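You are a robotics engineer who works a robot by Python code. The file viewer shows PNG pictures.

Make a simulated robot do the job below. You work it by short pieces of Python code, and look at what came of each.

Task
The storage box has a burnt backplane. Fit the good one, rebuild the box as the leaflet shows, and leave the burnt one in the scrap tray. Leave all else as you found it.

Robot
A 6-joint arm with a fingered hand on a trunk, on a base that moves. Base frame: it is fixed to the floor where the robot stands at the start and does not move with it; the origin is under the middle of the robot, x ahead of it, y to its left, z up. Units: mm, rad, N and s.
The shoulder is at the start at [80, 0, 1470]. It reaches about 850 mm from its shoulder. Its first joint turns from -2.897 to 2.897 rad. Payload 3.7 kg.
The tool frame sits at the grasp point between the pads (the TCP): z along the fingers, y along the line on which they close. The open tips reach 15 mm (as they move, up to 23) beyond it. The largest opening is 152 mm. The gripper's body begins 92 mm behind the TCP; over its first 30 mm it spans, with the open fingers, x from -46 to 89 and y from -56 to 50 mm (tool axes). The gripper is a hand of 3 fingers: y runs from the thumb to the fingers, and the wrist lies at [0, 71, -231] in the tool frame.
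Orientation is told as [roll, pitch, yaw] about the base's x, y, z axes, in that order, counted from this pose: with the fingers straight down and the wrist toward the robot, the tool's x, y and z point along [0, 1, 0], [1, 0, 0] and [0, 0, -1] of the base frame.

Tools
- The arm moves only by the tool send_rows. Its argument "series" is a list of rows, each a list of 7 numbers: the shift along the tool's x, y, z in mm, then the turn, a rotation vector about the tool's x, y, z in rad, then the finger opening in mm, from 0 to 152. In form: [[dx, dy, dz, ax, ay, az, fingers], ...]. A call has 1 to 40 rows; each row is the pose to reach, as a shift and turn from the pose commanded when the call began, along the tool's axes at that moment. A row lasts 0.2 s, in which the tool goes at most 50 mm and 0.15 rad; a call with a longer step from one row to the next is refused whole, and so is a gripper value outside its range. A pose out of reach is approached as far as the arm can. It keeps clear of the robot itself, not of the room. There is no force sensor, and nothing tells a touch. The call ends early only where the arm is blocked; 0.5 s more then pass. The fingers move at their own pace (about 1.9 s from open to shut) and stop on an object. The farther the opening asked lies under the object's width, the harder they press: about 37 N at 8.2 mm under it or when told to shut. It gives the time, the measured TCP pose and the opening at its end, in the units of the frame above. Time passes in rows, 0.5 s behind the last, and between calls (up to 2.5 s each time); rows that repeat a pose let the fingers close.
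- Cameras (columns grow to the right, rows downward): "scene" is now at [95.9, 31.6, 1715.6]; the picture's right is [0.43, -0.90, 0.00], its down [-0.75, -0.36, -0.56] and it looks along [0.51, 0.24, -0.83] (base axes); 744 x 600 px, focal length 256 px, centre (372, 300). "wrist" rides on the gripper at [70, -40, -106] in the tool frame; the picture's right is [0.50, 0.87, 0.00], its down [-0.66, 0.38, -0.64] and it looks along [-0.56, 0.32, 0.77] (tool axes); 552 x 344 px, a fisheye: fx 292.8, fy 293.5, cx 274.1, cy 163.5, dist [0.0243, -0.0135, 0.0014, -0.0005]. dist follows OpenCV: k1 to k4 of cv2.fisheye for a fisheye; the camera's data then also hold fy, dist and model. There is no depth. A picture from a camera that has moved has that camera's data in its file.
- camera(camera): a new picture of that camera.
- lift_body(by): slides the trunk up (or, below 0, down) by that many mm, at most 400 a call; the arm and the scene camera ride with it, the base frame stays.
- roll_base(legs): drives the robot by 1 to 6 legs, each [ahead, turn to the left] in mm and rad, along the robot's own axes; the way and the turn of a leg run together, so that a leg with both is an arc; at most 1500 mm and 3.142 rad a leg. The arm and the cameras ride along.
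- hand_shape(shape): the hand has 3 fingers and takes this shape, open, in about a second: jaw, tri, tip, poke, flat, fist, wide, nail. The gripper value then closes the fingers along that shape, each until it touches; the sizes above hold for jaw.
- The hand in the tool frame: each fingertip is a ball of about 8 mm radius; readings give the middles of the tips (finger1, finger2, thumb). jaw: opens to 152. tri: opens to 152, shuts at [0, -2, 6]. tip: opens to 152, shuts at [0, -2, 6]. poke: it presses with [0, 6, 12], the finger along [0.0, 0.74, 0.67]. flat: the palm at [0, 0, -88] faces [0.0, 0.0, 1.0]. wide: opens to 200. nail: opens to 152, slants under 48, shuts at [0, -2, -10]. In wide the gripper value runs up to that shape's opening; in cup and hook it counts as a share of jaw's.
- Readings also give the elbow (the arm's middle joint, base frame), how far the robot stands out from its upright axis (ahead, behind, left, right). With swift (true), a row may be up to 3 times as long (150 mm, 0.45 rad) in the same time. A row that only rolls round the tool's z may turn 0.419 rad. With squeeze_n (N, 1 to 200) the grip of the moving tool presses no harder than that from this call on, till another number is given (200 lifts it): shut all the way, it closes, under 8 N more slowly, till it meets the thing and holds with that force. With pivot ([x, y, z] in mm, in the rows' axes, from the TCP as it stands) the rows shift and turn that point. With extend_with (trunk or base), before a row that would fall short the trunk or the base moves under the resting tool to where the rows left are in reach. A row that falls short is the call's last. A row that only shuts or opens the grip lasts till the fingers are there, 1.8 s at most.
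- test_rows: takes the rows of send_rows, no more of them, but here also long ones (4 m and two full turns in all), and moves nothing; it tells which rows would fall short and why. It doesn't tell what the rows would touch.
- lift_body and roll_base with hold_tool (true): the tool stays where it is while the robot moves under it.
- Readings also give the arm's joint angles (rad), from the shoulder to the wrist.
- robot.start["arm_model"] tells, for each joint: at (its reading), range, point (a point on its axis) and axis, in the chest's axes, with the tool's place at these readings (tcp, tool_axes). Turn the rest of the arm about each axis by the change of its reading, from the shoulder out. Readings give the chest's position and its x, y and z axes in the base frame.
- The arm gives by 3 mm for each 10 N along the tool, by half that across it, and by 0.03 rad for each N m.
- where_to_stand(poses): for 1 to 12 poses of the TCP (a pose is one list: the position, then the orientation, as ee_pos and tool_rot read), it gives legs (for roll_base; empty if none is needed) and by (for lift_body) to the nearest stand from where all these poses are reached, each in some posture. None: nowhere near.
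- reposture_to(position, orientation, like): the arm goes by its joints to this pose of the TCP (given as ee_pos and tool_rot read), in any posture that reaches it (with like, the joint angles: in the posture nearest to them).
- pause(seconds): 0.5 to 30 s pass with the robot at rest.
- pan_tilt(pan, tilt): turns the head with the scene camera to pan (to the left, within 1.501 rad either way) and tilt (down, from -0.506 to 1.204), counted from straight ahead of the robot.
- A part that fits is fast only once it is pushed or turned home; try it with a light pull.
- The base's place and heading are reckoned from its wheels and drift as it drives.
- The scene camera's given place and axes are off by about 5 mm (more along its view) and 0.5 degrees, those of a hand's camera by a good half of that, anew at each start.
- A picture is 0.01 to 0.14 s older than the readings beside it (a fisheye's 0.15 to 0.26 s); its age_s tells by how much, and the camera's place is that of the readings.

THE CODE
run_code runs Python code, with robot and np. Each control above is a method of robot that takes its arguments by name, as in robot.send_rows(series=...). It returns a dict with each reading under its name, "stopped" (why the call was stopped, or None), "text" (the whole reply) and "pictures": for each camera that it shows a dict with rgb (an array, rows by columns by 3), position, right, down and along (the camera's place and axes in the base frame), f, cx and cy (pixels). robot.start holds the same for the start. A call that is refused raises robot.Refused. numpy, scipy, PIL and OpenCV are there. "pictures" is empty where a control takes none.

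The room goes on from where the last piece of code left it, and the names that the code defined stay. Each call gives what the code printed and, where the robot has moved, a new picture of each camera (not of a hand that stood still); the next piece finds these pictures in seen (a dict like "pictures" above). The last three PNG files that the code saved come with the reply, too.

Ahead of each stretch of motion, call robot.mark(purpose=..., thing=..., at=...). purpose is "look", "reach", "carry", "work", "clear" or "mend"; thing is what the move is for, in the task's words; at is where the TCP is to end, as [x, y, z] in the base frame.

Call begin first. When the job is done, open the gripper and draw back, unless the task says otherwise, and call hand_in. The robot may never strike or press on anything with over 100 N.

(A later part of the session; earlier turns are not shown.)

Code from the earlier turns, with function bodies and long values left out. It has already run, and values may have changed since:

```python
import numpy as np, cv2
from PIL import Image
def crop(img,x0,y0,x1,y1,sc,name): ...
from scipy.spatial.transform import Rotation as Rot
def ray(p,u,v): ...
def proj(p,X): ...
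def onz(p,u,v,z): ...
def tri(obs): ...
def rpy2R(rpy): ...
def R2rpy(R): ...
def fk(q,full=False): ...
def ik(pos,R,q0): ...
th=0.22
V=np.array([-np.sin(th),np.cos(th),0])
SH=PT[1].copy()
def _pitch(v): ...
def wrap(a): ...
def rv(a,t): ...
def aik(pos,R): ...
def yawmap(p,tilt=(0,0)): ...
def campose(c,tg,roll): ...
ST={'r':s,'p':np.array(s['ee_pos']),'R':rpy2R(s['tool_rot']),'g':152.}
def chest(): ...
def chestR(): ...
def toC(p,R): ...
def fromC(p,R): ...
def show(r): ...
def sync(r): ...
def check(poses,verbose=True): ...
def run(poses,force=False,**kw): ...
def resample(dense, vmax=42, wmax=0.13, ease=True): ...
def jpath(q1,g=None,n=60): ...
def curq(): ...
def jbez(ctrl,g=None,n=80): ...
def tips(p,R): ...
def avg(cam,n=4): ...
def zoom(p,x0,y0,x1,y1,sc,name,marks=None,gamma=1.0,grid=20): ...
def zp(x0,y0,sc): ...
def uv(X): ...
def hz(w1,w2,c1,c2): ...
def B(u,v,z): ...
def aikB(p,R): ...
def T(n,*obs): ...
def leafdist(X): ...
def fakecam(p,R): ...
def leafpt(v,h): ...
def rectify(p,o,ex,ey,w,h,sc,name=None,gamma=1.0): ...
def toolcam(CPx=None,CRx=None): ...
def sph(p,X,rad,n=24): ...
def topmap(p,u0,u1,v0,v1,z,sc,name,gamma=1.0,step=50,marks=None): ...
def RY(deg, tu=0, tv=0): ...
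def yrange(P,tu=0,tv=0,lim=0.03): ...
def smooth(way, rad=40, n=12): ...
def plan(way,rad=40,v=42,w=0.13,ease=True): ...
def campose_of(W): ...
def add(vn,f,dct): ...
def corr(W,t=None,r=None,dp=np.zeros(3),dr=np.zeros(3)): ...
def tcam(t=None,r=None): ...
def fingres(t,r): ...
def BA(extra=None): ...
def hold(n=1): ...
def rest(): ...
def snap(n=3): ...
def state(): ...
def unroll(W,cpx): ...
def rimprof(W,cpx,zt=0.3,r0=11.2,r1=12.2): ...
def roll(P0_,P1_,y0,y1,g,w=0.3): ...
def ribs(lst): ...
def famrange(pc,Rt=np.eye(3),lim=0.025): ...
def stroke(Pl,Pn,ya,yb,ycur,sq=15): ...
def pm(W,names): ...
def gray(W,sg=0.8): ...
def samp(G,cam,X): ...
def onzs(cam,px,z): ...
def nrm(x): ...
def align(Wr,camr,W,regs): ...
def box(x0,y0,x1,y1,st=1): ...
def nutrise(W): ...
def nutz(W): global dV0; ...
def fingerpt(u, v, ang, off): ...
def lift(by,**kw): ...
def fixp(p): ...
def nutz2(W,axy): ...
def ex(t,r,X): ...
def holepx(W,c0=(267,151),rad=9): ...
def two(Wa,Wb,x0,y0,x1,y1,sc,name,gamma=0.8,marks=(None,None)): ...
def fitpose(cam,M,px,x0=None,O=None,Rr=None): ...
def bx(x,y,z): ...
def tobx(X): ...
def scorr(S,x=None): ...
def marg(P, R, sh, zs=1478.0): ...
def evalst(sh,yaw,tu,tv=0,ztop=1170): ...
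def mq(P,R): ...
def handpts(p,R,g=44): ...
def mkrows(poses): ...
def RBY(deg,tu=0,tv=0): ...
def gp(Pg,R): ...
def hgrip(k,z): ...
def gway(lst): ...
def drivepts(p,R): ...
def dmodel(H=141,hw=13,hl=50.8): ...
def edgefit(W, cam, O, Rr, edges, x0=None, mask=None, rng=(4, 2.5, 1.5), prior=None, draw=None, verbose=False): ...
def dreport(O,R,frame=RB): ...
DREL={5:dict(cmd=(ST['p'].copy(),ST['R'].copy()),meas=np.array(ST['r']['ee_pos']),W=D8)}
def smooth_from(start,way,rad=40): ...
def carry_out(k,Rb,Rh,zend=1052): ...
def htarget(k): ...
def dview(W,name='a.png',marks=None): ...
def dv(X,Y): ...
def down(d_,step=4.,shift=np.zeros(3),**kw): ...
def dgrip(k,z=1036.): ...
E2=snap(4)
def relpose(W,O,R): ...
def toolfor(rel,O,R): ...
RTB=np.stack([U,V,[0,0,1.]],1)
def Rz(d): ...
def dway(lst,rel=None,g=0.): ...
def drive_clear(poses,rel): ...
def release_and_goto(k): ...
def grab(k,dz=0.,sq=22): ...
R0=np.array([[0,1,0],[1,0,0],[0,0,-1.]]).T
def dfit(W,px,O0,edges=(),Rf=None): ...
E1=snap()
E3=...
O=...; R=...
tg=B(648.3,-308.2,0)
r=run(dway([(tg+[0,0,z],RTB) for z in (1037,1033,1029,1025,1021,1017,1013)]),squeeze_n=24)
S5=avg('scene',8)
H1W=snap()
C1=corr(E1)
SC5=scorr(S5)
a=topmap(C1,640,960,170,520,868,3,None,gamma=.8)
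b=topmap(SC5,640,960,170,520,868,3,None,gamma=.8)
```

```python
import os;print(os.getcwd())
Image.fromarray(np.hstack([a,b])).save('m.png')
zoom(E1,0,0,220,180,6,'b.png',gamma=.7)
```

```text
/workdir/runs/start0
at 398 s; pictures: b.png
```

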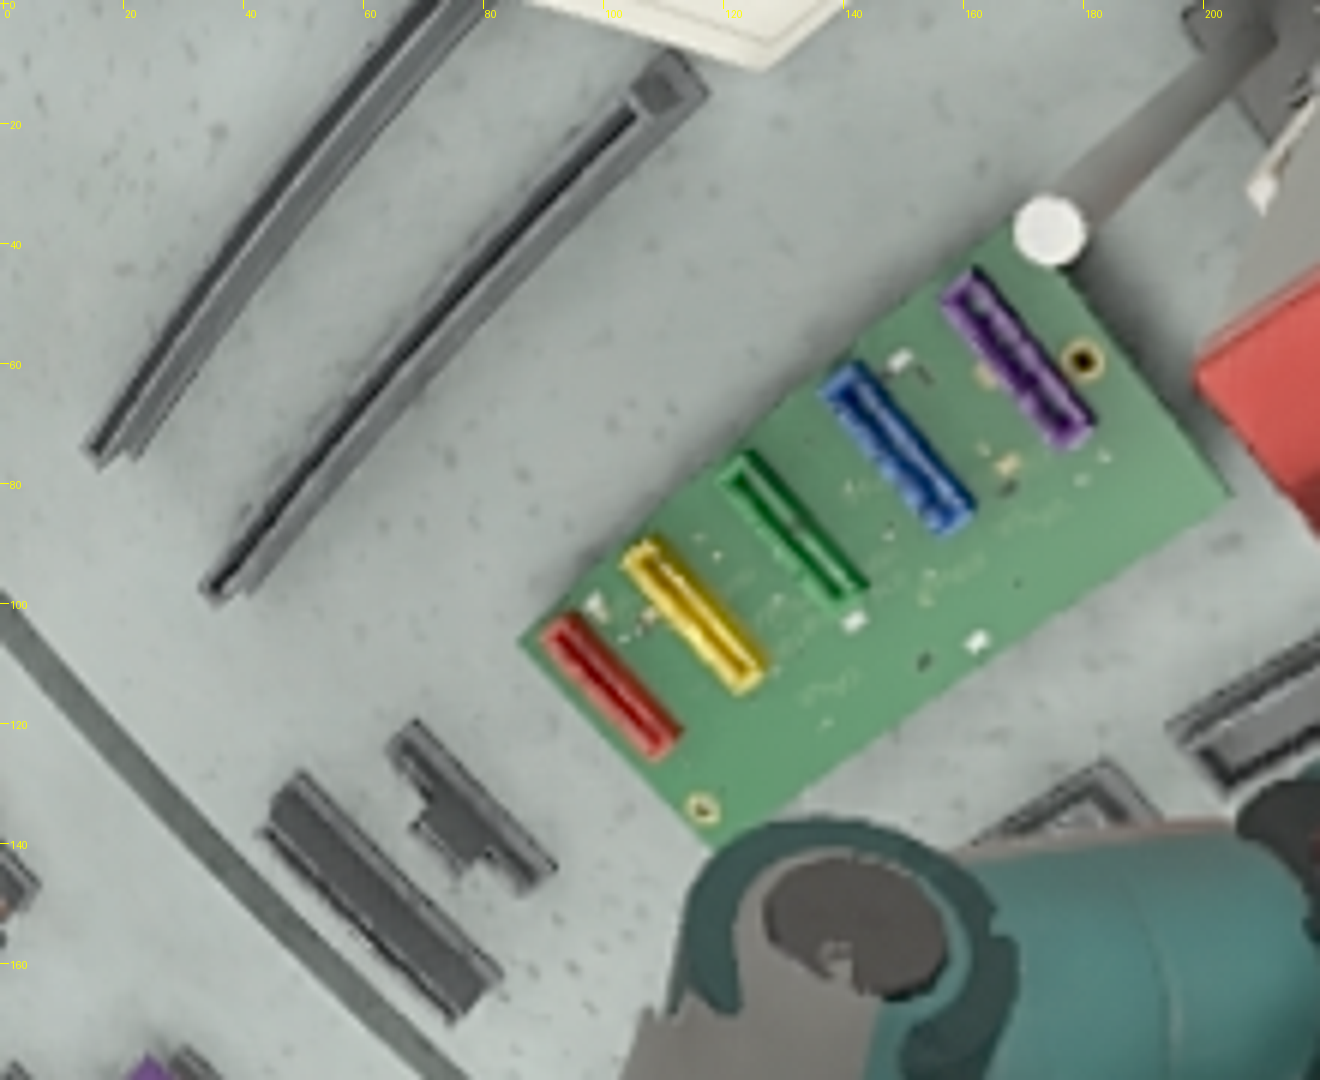

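```python
topmap(C1,640,960,170,520,866,4,'a.png',gamma=.8)
topmap(SC5,640,960,170,520,866,4,'b.png',gamma=.8)
topmap(corr(E2),640,960,170,520,866,4,'c.png',gamma=.8)
```

```text
at 398 s; pictures: a.png, b.png, c.png
```

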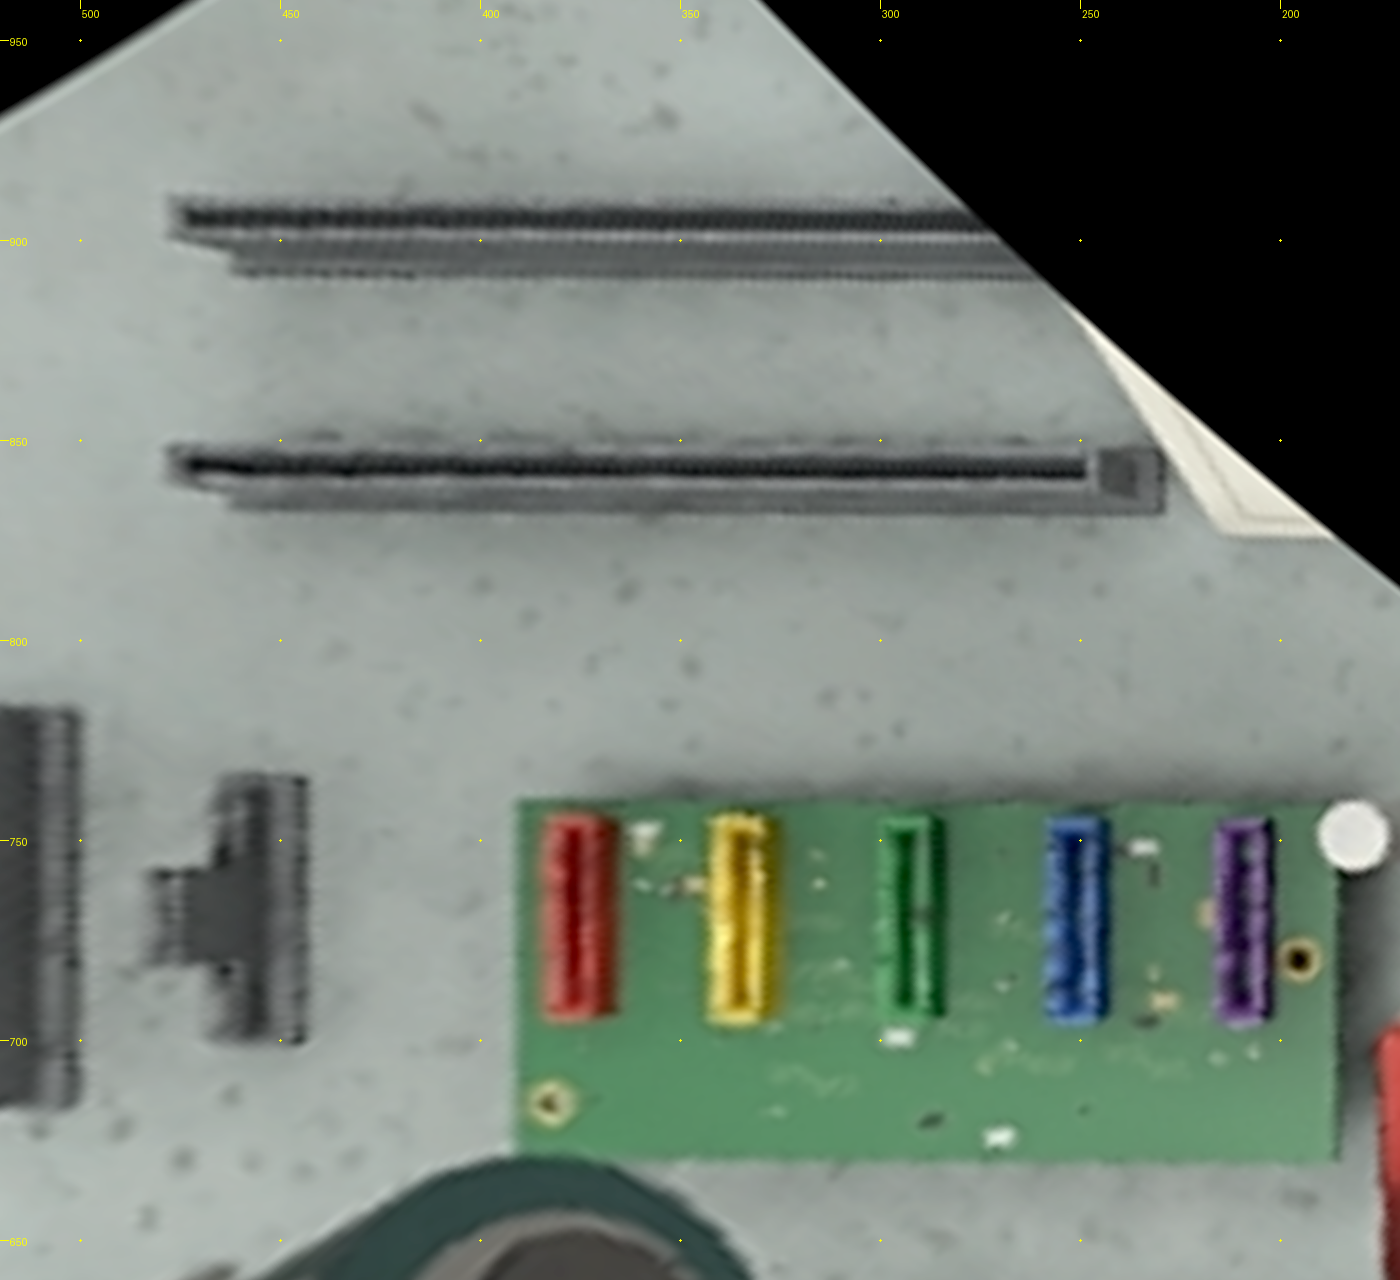

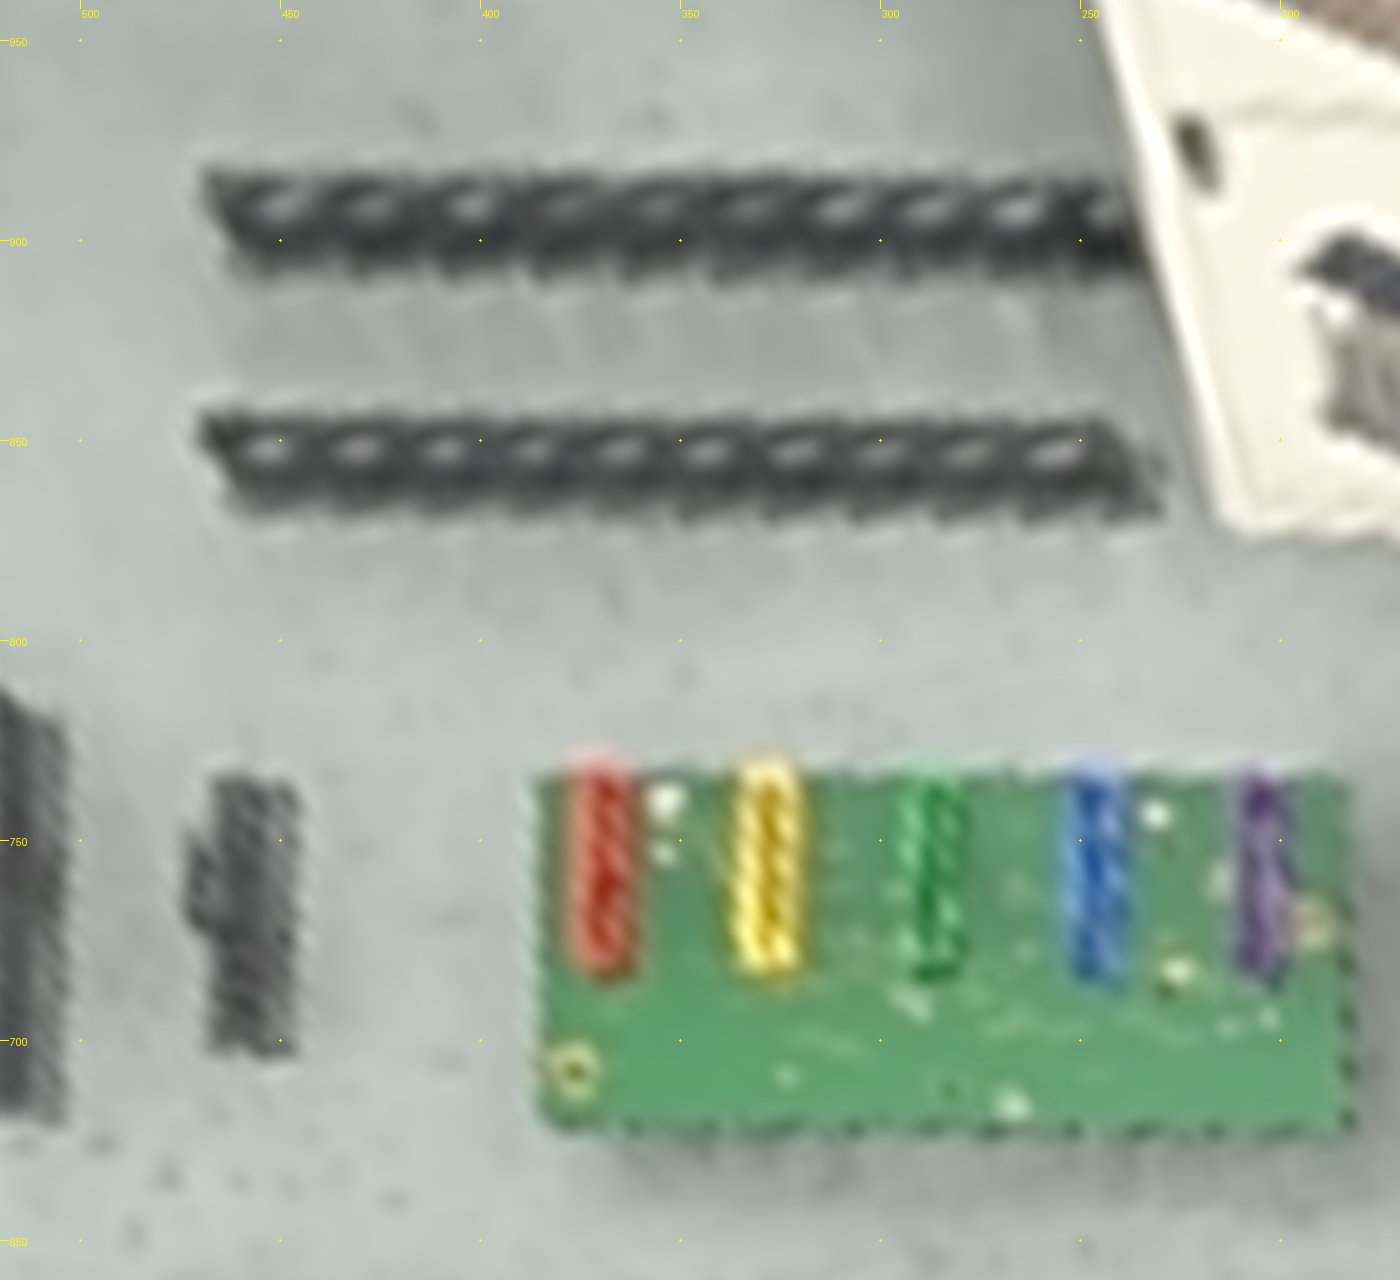

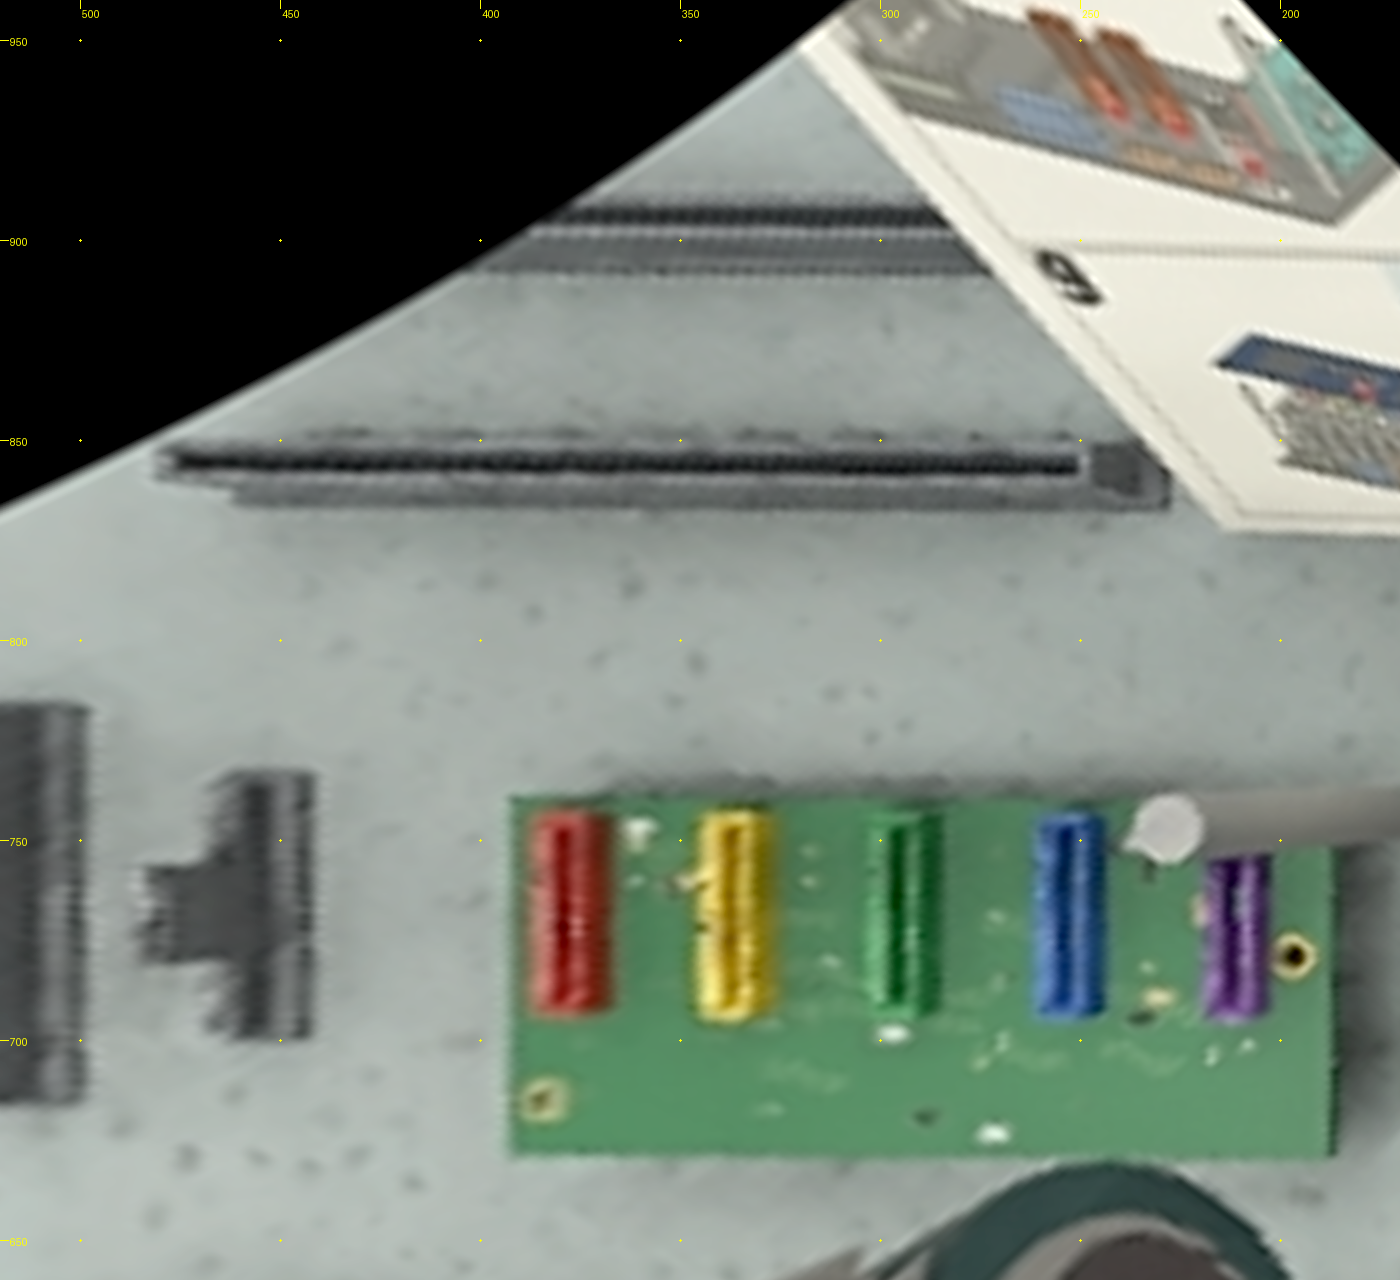

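```python
print(SH)
def marg(P,R,sh,hd=0.):
    Rc=Rz(np.degrees(th)+hd);c=sh-Rc@SH
    so=aik(Rc.T@(P-c),Rc.T@R)
    return max([m for q,m in so[:1]],default=-1)
def tasks(yaw):
    R=RY(yaw);L=[]
    for z in (988,1075): L+=[(bx(-50,20,z),R),(bx(50,20,z),R)]
    for z in (980,1030): L+=[(B(842,346,z),R),(B(898,346,z),R)]
    for z in (878,1070): L+=[(bx(12,20,z),R),(B(728,284,z),R)]
    return L
for yaw in (240,120):
    L=tasks(yaw);res=[]
    for u in range(290,401,10):
        for v in range(-60,301,10):
            for z in range(1300,1471,20):
                m=min(marg(P,R,B(u,v,z)) for P,R in L)
                res.append((round(m,3),u,v,z))
    res.sort(reverse=True);print(yaw,res[:8])
    for u in (290,310,330,350,370): print('  ',[r for r in res if r[1]==u][:3])
```

```text
[80.   0.   0.1]
240 [(np.float64(-0.139), 400, -10, 1460), (np.float64(-0.144), 390, 0, 1460), (np.float64(-0.156), 400, 0, 1460), (np.float64(-0.16), 390, 10, 1460), (np.float64(-0.163), 380, 20, 1460), (np.float64(-0.169), 400, -30, 1440), (np.float64(-0.173), 400, 10, 1460), (np.float64(-0.176), 390, 20, 1460)]
   [(np.float64(-0.242), 290, 270, 1400), (np.float64(-0.247), 290, 260, 1400), (np.float64(-0.251), 290, 250, 1400)]
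   [(np.float64(-0.219), 310, 260, 1440), (np.float64(-0.223), 310, 250, 1440), (np.float64(-0.225), 310, 240, 1440)]
   [(np.float64(-0.205), 330, 140, 1460), (np.float64(-0.21), 330, 150, 1460), (np.float64(-0.215), 330, 160, 1460)]
   [(np.float64(-0.192), 350, 80, 1460), (np.float64(-0.201), 350, 90, 1460), (np.float64(-0.21), 350, 100, 1460)]
   [(np.float64(-0.177), 370, 40, 1460), (np.float64(-0.189), 370, 50, 1460), (np.float64(-0.201), 370, 60, 1460)]
120 [(np.float64(0.095), 320, 300, 1460), (np.float64(0.089), 330, 290, 1460), (np.float64(0.08), 330, 300, 1460), (np.float64(0.078), 330, 280, 1460), (np.float64(0.075), 340, 290, 1460), (np.float64(0.068), 330, 270, 1460), (np.float64(0.064), 340, 300, 1460), (np.float64(0.064), 340, 280, 1460)]
   [(np.float64(-0.03), 290, 300, 1380), (np.float64(-0.073), 290, 300, 1360), (np.float64(-0.08), 290, 290, 1360)]
   [(np.float64(0.028), 310, 300, 1420), (np.float64(0.018), 310, 290, 1420), (np.float64(0.01), 310, 280, 1420)]
   [(np.float64(0.089), 330, 290, 1460), (np.float64(0.08), 330, 300, 1460), (np.float64(0.078), 330, 280, 1460)]
   [(np.float64(0.06), 350, 290, 1460), (np.float64(0.049), 350, 280, 1460), (np.float64(0.048), 350, 300, 1460)]
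   [(np.float64(0.028), 370, 290, 1460), (np.float64(0.022), 370, 280, 1460), (np.float64(0.016), 370, 300, 1460)]
at 398 s; pictures: none, as the robot has not moved
```

```python
sh=B(300,0,1470)
for dz in (280,320,360,400,450,500,550,600):
    row=[]
    for r_ in (300,350,400,450,500,550,600,650,700):
        ok=[y for y in range(60,300,2) if marg(B(300+r_,0,1470-dz),RY(y),sh)>0.02]
        A=[y for y in ok if y<180];Bb=[y for y in ok if y>180]
        row.append(f"{r_}:{(A[0],A[-1]) if A else '-'}{(Bb[0],Bb[-1]) if Bb else '-'}".replace(' ',''))
    print(dz,' '.join(row))
```

```text
280 300:-- 350:-- 400:-- 450:(146,164)(196,214) 500:(120,166)(194,240) 550:(98,168)(192,262) 600:(90,170)(190,270) 650:(132,170)(190,228) 700:--
320 300:-- 350:-- 400:(144,164)(196,216) 450:(124,166)(194,236) 500:(108,168)(192,252) 550:(88,168)(192,272) 600:(94,170)(190,266) 650:(138,172)(188,222) 700:--
360 300:(148,166)(194,212) 350:(136,166)(194,224) 400:(122,168)(192,238) 450:(110,168)(192,250) 500:(98,168)(192,262) 550:(72,170)(190,288) 600:(100,170)(190,260) 650:(146,172)(188,214) 700:--
400 300:(124,168)(192,236) 350:(118,168)(192,242) 400:(110,168)(192,250) 450:(100,170)(190,260) 500:(86,170)(190,274) 550:(66,170)(190,294) 600:(108,172)(188,252) 650:(164,172)(188,196) 700:--
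450 300:(108,170)(190,252) 350:(102,170)(190,258) 400:(96,170)(190,264) 450:(86,170)(190,274) 500:(68,170)(190,292) 550:(82,172)(188,278) 600:(122,172)(188,238) 650:-- 700:--
500 300:(94,172)(188,266) 350:(90,172)(188,270) 400:(82,172)(188,278) 450:(70,172)(188,290) 500:(60,172)(188,298) 550:(100,172)(188,260) 600:(146,174)(186,214) 650:-- 700:--
550 300:(80,172)(188,280) 350:(74,172)(188,286) 400:(64,172)(188,296) 450:(60,172)(188,298) 500:(82,172)(188,278) 550:(122,174)(186,238) 600:-- 650:-- 700:--
600 300:(62,174)(186,298) 350:(60,174)(186,298) 400:(60,174)(186,298) 450:(68,174)(186,292) 500:(110,174)(186,250) 550:(166,176)(184,194) 600:-- 650:-- 700:--
at 398 s; pictures: none, as the robot has not moved
```

```python
def R2rpy(R): return [float(x) for x in Rot.from_matrix(R@R0.T).as_euler('xyz')]
def wts(L):
    r=robot.where_to_stand(poses=[[float(x) for x in P]+R2rpy(R) for P,R in L]);print(r['text'])
    if r.get('legs'):
        x,y,h=ST['r']['robot x, y, heading']
        for a_,t_ in r['legs']:
            if abs(t_)<1e-6: x+=a_*np.cos(h);y+=a_*np.sin(h)
            else: x+=a_/t_*(np.sin(h+t_)-np.sin(h));y+=-a_/t_*(np.cos(h+t_)-np.cos(h))
            h+=t_
        print('  base',uv(np.array([x,y,0])),'heading tf',round(np.degrees(h-th),1),'shoulder',uv(np.array([x+80*np.cos(h),y+80*np.sin(h),0])))
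print(robot.start['text'][:900])
wts([(B(1026,-455,885),RY(200))])
wts([(B(1100,-300,885),RY(200))])
wts([(B(1100,0,985),RY(200))])
wts([(B(898,346,990),RY(240)),(bx(-50,20,1040),RY(240))])
Image.fromarray(E1['rgb']).resize((1380,860),Image.BICUBIC).save('a.png')
Image.fromarray((255*(E3['rgb']/255.)**.6).astype(np.uint8)).resize((1380,860),Image.BICUBIC).save('b.png')
```

```text
t: 0.0
ee_pos: [329.0, -26.2, 797.8]
tool_rot: [0.001, 0.0, 0.001]
finger_gap: 151.9
shape: jaw
fingertips: [[72.8, 42.8, 5.9], [-72.6, 41.6, 5.7], [0.2, -84.0, 5.6]]
joint angles: [0.082, 0.129, 0.0, 1.155, -0.058, -1.981, -0.086]
elbow: [160.0, -7.3, 1137.4]
trunk travel left (down, up): [-830.0, 10.0]
robot x, y, heading: [-1.8, -3.7, 0.002]
stands out: [452.0, 268.0, 304.0, 304.0]
chest position: [-2.1, 0.1, 1470.7]
chest axes: [[1.0, 0.0, 0.0], [0.0, 1.0, 0.0], [0.0, 0.0, 1.0]]
head pan, tilt: [0.449, 0.976]
legs: [[0.0, -0.464], [335.4, 0.0], [0.0, 0.464]]
by: -200.0
  base [ 470.7 -261.4    0. ] heading tf -12.8 shoulder [ 548.7 -279.1    0. ]
legs: [[0.0, -0.197], [382.4, 0.0], [0.0, 0.197]]
by: -100.0
  base [ 560.5 -204.6    0. ] heading tf -12.8 shoulder [ 638.6 -222.3    0. ]
legs: [[0.0, 0.244], [309.2, 0.0], [0.0, -0.244]]
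by: -100.0
  base [520.5 -42.2   0. ] heading tf -12.8 shoulder [598.5 -59.9   0. ]
legs: [[0.0, 0.464], [167.7, 0.0], [0.0, -0.464]]
by: 0.0
  base [374.2  -8.7   0. ] heading tf -12.8 shoulder [452.2 -26.4   0. ]
at 398 s; pictures: scene, wrist, a.png, b.png
```

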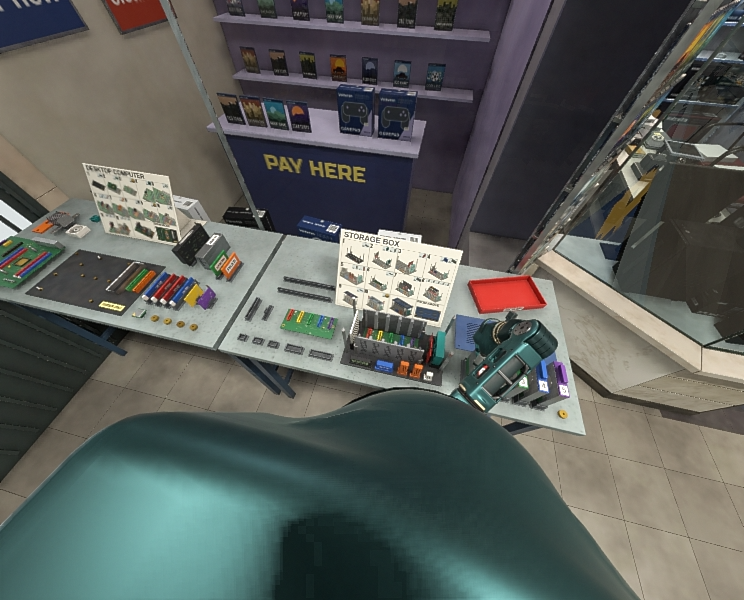

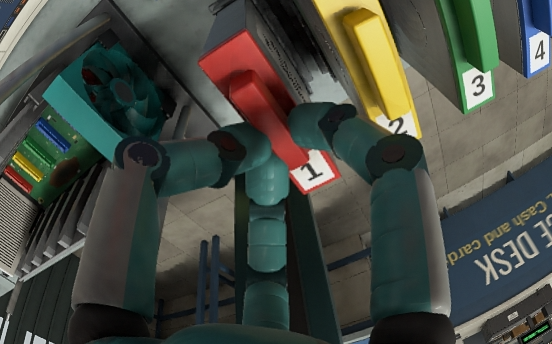

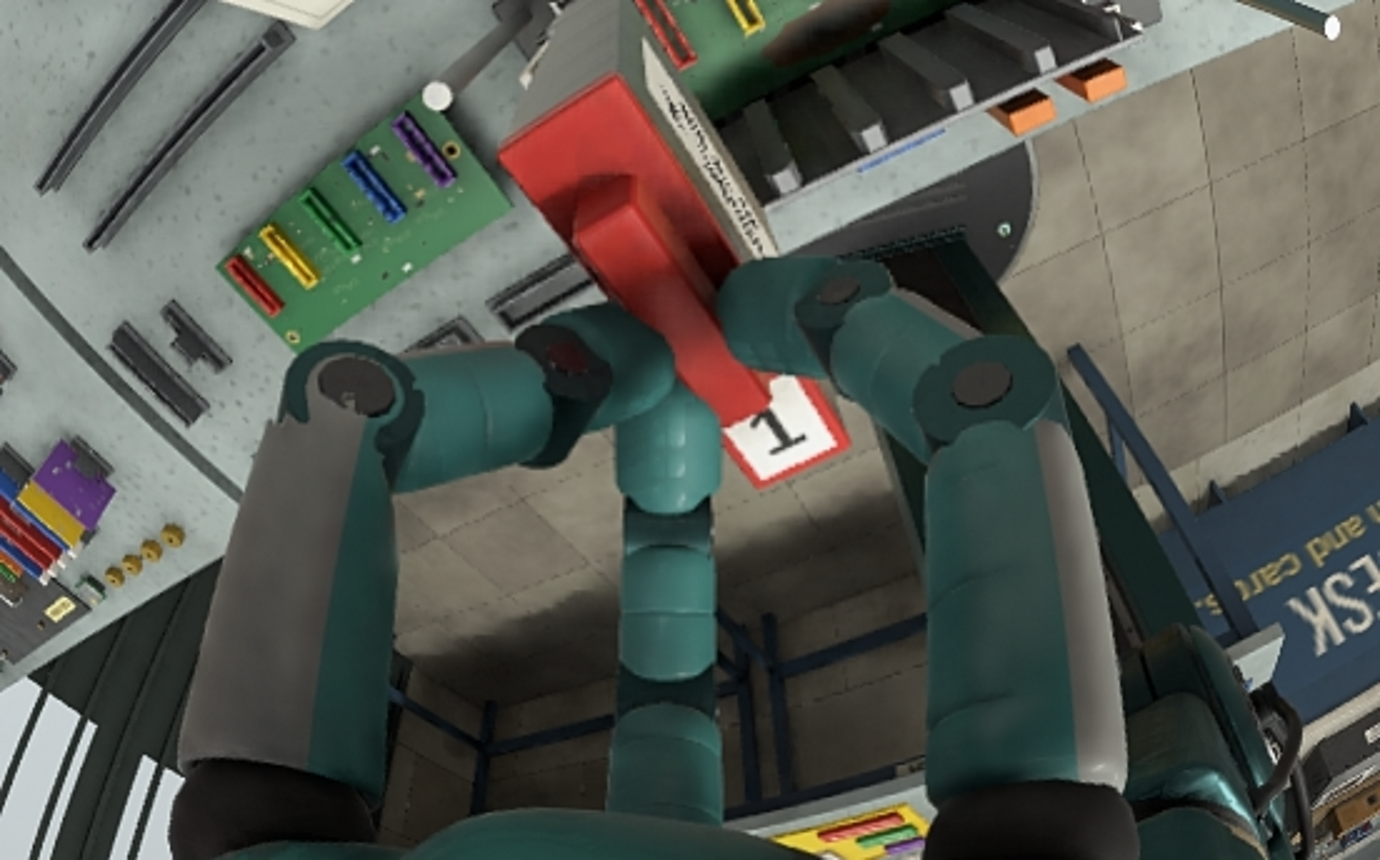

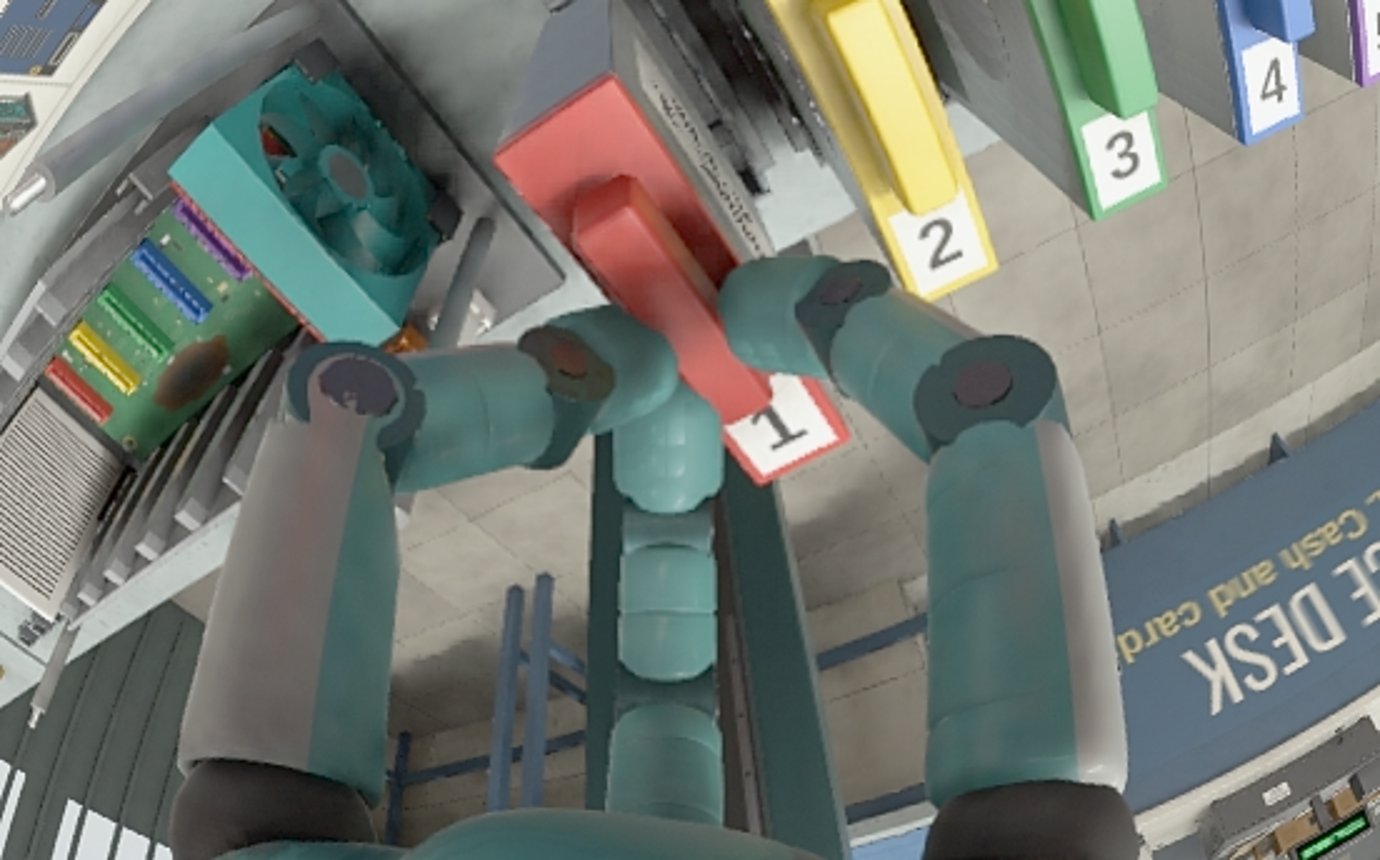

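```python
c0=np.array([216.9,-1.4,0])
f25=lambda X,Y:(X/2.5-.5,Y/2.5-.5)
for z in (100,200,300,400):
    print(z,[np.linalg.norm((onz(C1,*f25(*q),z)-c0)[:2]).round(0) for q in ((1030,145),(1038,190),(1030,240),(1005,280))],[(onz(C1,*f25(*q),z)-c0).round(0) for q in ((965,230),(850,255))])
C3=corr(E3)
# vertical edges of the column in the two views: bearings
for C_,pts in ((C1,[(968,232),(1060,390),(1200,615),(875,420),(920,560)]),(C3,[(592,440),(586,780),(775,490),(835,790),(722,500),(760,800)])):
    print('cam',(C_['position']-c0).round(0))
    for q in pts:
        d=ray(C_,*f25(*q));print('  ',q,'bearing',np.degrees(np.arctan2(d[1],d[0])).round(1),'slope',(d[2]/np.hypot(d[0],d[1])).round(2))
```

```text
100 [np.float64(311.0), np.float64(337.0), np.float64(361.0), np.float64(369.0)] [array([-151., -167.,  100.]), array([-142.,   56.,  100.])]
200 [np.float64(271.0), np.float64(281.0), np.float64(293.0), np.float64(293.0)] [array([ -92., -136.,  200.]), array([-84.,  68., 200.])]
300 [np.float64(240.0), np.float64(233.0), np.float64(229.0), np.float64(219.0)] [array([ -34., -106.,  300.]), array([-26.,  79., 300.])]
400 [np.float64(223.0), np.float64(199.0), np.float64(174.0), np.float64(149.0)] [array([ 25., -76., 400.]), array([ 31.,  90., 400.])]
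cam [ 533.  188. 1271.]
   (968, 232) bearing -152.4 slope -1.51
   (1060, 390) bearing -154.2 slope -0.92
   (1200, 615) bearing -153.4 slope -0.42
   (875, 420) bearing -173.9 slope -1.07
   (920, 560) bearing -173.9 slope -0.72
cam [ 562. -173. 1160.]
   (592, 440) bearing 155.2 slope -1.07
   (586, 780) bearing 155.5 slope -0.38
   (775, 490) bearing 174.8 slope -0.9
   (835, 790) bearing 175.0 slope -0.33
   (722, 500) bearing 169.2 slope -0.9
   (760, 800) bearing 169.1 slope -0.33
at 398 s; pictures: none, as the robot has not moved
```

```python
cands=[n for n,v in globals().items() if isinstance(v,dict) and 'rgb' in v and v.get('model')=='fisheye']
out=[]
for n in cands:
    W=globals()[n]
    ch=np.array(W['read']['chest position']) if 'read' in W else None
    if ch is None: continue
    q=proj(W,ch+[0,0,-350])[0]
    if 0<q[0]<552 and 0<q[1]<344: out.append((n,q.round(0),ch[2],uv(W['position'])))
print(len(cands),out)
S0=robot.start['pictures']['scene']
zoom(S0,180,300,640,480,3,'a.png',gamma=.6)
zoom(E1,420,200,552,344,8,'b.png',gamma=.5)
```

```text
62 [('E1', array([467., 306.]), np.float64(1479.0), array([ 771.5,   23.8, 1271.6])), ('E2', array([426., 322.]), np.float64(1479.9), array([ 770.9,  -44.9, 1275.3])), ('C1', array([465., 307.]), np.float64(1479.0), array([ 772.7,   18.6, 1271.1]))]
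at 398 s; pictures: a.png, b.png
```

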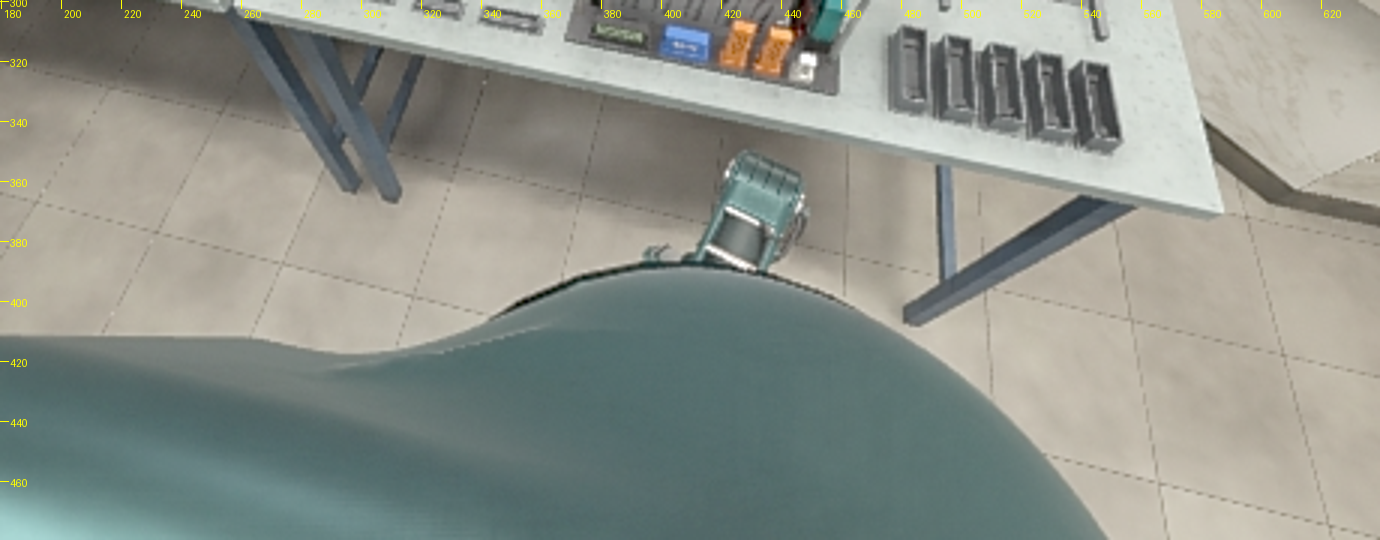

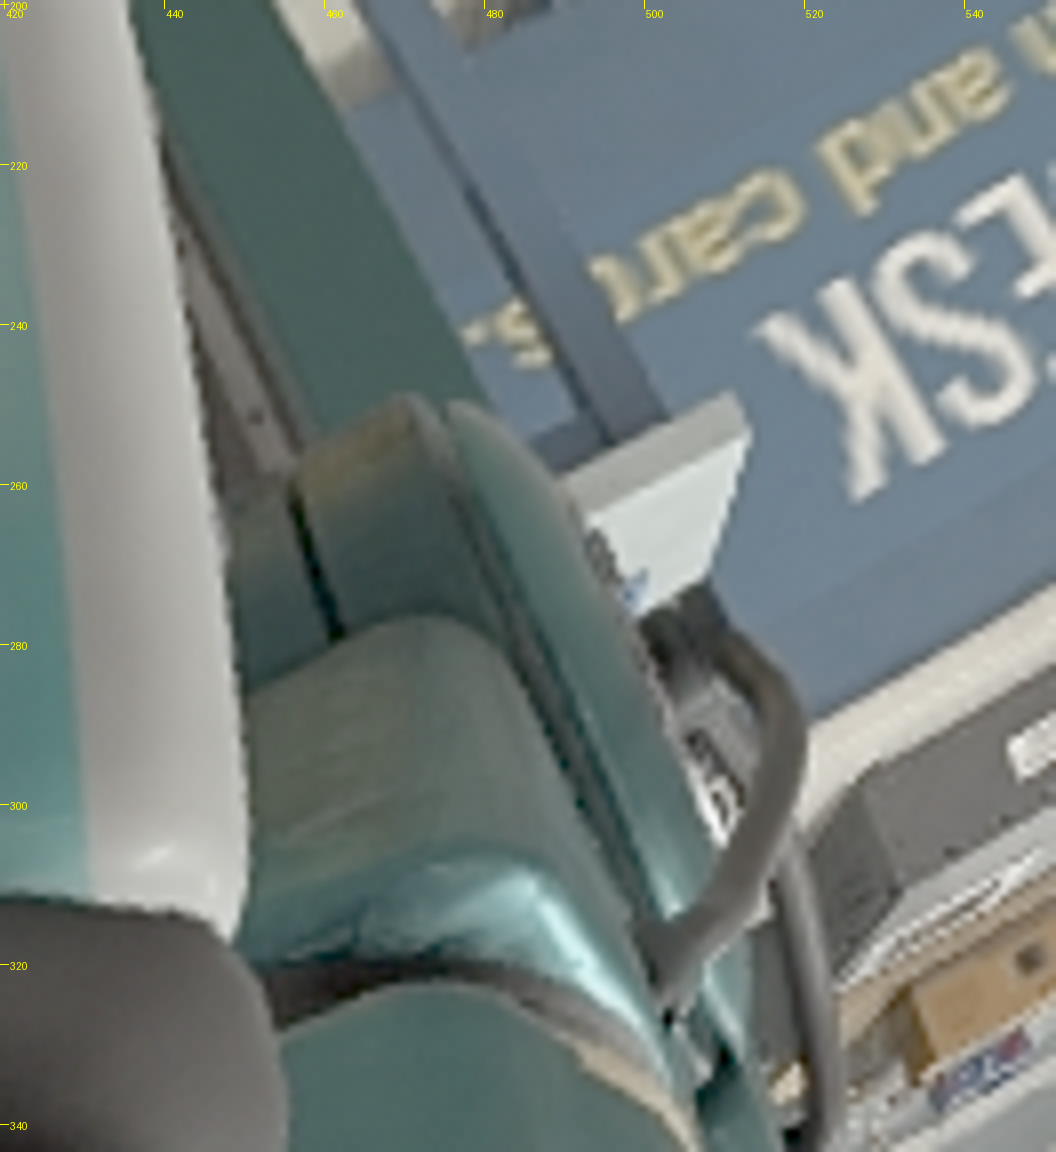

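```python
def tasks(yaw):
    R=RY(yaw);L=[]
    for z in (986,1055): L+=[(bx(-42,20,z),R),(bx(56,20,z),R)]
    for z in (983,1030): L+=[(B(848,346,z),R),(B(904,346,z),R)]
    for z in (877,1070): L+=[(bx(13,20,z),R),(B(729,284,z),R)]
    return L
L=tasks(240);res=[]
for u in range(360,521,10):
    for v in range(-120,101,10):
        for z in (1400,1420,1440,1460,1479):
            ms=[marg(P,R,B(u,v,z)) for P,R in L]
            res.append((round(min(ms),3),u,v,z,int(np.argmin(ms))))
res.sort(reverse=True)
for u in range(380,521,20): print('  ',[r for r in res if r[1]==u][:3])
```

```text
[(np.float64(-0.09), 380, 50, 1479, 2), (np.float64(-0.104), 380, 60, 1479, 2), (np.float64(-0.112), 380, 30, 1460, 2)]
   [(np.float64(-0.047), 400, 10, 1479, 2), (np.float64(-0.066), 400, 20, 1479, 2), (np.float64(-0.068), 400, -10, 1460, 2)]
   [(np.float64(-0.004), 420, -20, 1479, 10), (np.float64(-0.026), 420, -10, 1479, 2), (np.float64(-0.032), 420, -40, 1460, 10)]
   [(np.float64(0.031), 440, -50, 1479, 10), (np.float64(0.013), 440, -40, 1479, 10), (np.float64(-0.005), 440, -30, 1479, 10)]
   [(np.float64(0.004), 460, -50, 1479, 11), (np.float64(-0.001), 460, -40, 1479, 10), (np.float64(-0.009), 460, -60, 1479, 11)]
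   [(np.float64(-0.019), 480, -40, 1479, 11), (np.float64(-0.032), 480, -50, 1479, 11), (np.float64(-0.035), 480, -30, 1479, 10)]
   [(np.float64(-0.052), 500, -30, 1479, 2), (np.float64(-0.061), 500, -40, 1479, 2), (np.float64(-0.069), 500, -50, 1479, 11)]
   [(np.float64(-0.089), 520, -30, 1479, 2), (np.float64(-0.098), 520, -40, 1479, 2), (np.float64(-0.103), 520, -20, 1479, 2)]
at 398 s; pictures: none, as the robot has not moved
```

```python
for P,R in L: print(uv(P),round(marg(P,R,B(442,-47,1479)),2),end='; ')
print()
pa,Ra=ST['p'].copy(),ST['R'].copy();pa[2]=ST['r']['ee_pos'][2]-0.5
robot.mark(purpose='clear',thing='drive 1',at=[float(x) for x in pa+[0,0,50]])
run([(pa+[0,0,2],Ra,20.),(pa+[0,0,4]-V*2,Ra,36.),(pa+[0,0,5]-V*2.5,Ra,36.)],squeeze_n=12)
Pw=bx(58,20,1062)
robot.mark(purpose='reach',thing='rear side wall',at=[float(x) for x in bx(58,20,988)])
poses=plan([(pa+[0,0,70]-V*2.5,Ra,36.),(bx(0,-170,1096),RBY(220),36.),(bx(58,10,1085),RBY(240),36.),(Pw,RBY(240),36.)],rad=[35,60,30],v=46)
run(poses);rest();state()
WA=snap(5)
Image.fromarray((255*(WA['rgb']/255.)**.7).astype(np.uint8)).resize((1380,860),Image.BICUBIC).save('a.png')
```

```text
[657.7 -29.4 986. ] 0.28; [755.7 -29.9 986. ] 0.32; [ 657.7  -29.4 1055. ] 0.05; [ 755.7  -29.9 1055. ] 0.1; [848. 346. 983.] 0.24; [904. 346. 983.] 0.43; [ 848.  346. 1030.] 0.2; [ 904.  346. 1030.] 0.32; [712.7 -29.7 877. ] 0.63; [729. 284. 877.] 0.16; [ 712.7  -29.7 1070. ] 0.02; [ 729.  284. 1070.] 0.04; 
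rows 3 margin 0.284 max dq 0.01 bad [] q end [ 0.46  0.36  0.    1.68  0.56 -1.72  2.12]
{'stopped': None, 't': 399.2, 'ee_pos': [701.4, -151.4, 1021.9], 'tool_rot': [0.037, -0.084, -2.42], 'finger_gap': 35.6, 'joint angles': [0.457, 0.354, 0.0, 1.682, 0.557, -1.721, 2.117], 'robot x, y, heading': [216.9, -1.4, -0.003], 'chest position': [216.7, -1.8, 1479.2]}
meas-cmd [ 0.5  2.7 -2.3] [ 0.003  0.    -0.   ]
rows 10 margin 0.105 max dq 0.1 bad [] q end [-0.17  0.48  0.    1.61  0.62 -1.7   2.25]
{'stopped': None, 't': 401.7, 'ee_pos': [745.7, 137.9, 1061.4], 'tool_rot': [-0.008, -0.001, -1.876], 'finger_gap': 35.2, 'joint angles': [-0.168, 0.487, 0.0, 1.597, 0.616, -1.7, 2.248], 'robot x, y, heading': [216.9, -1.4, -0.003], 'chest position': [216.4, -2.1, 1479.2]}
meas-cmd [-0.2  1.7 -0.6] [0.001 0.008 0.003]
tcp [ 758.   -28.3 1061.7] cmd [ 757.7  -29.9 1062. ] rot err [0.003 0.006 0.001] gap 35.2 [[22.3, 12.0, 5.8], [-23.5, 12.4, 6.0], [-0.5, -27.0, 6.2]]
at 402 s; pictures: scene, wrist, a.png
```

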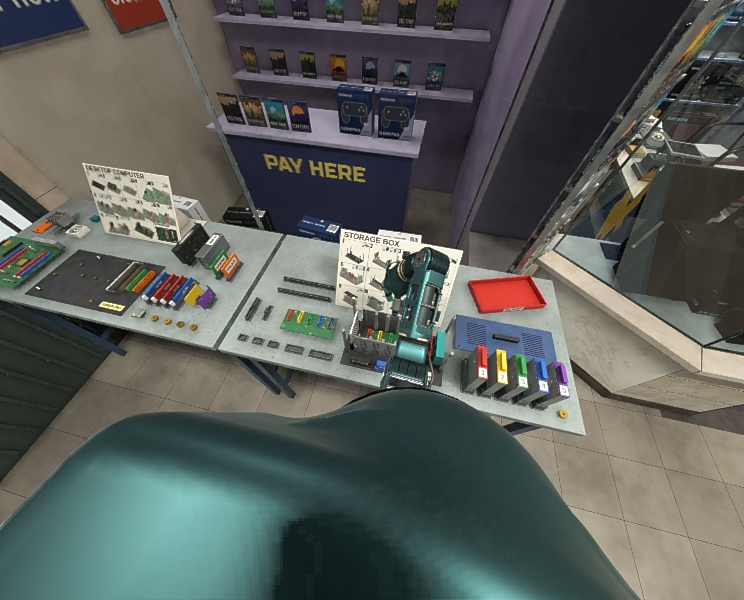

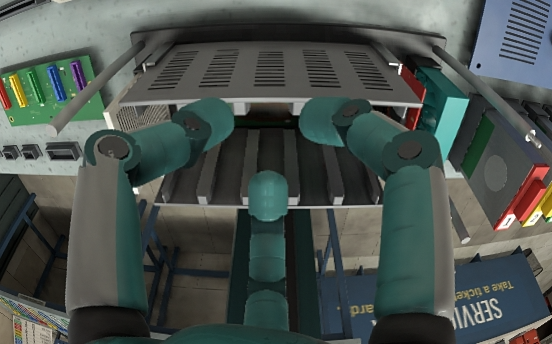

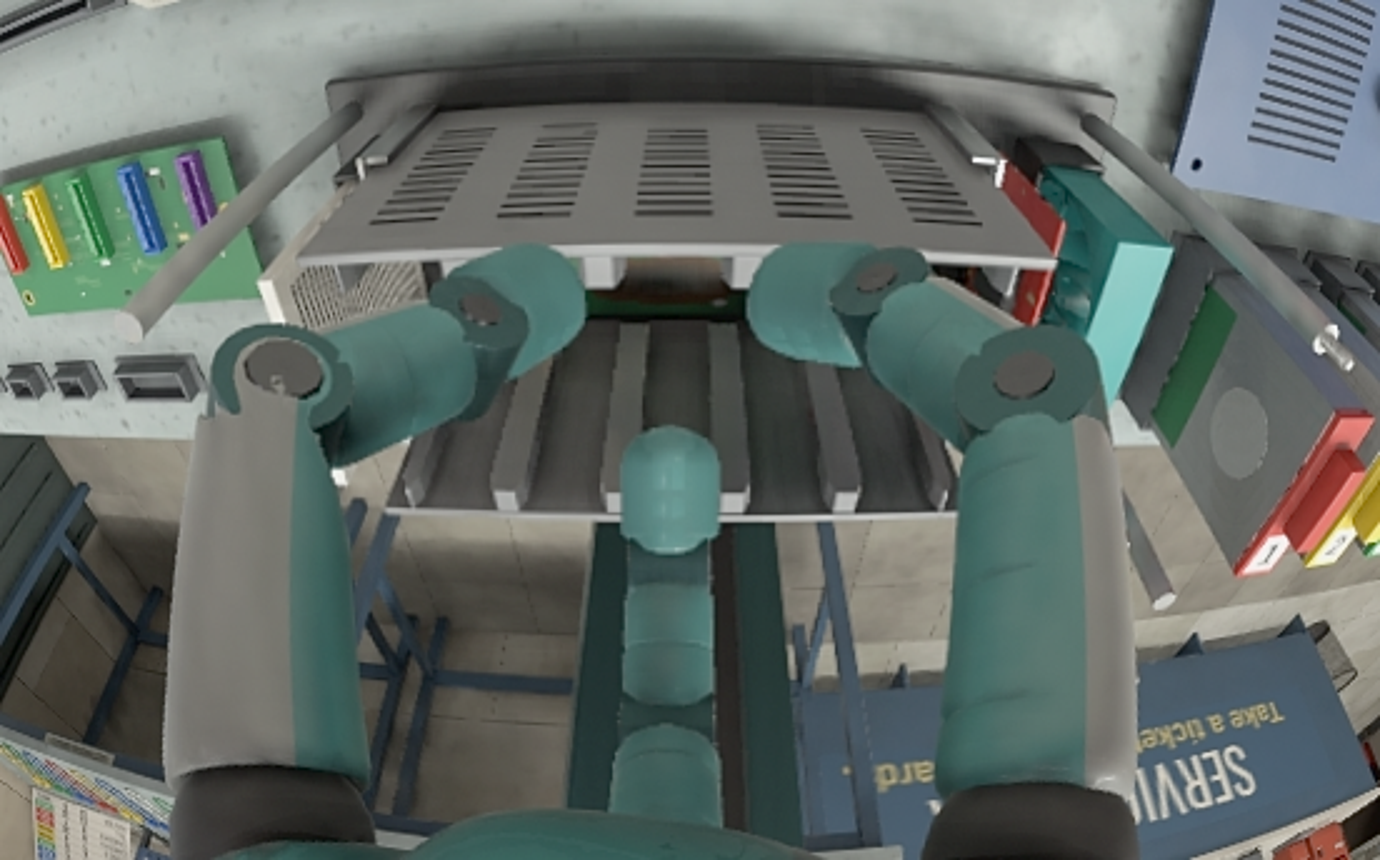

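```python
zoom(WA,110,20,200,120,12,'a.png',gamma=.7,grid=10)
zoom(WA,350,20,440,120,12,'b.png',gamma=.7,grid=10)
zoom(WA,215,30,320,130,10,'c.png',gamma=.7,grid=10)
```

```text
at 402 s; pictures: a.png, b.png, c.png
```

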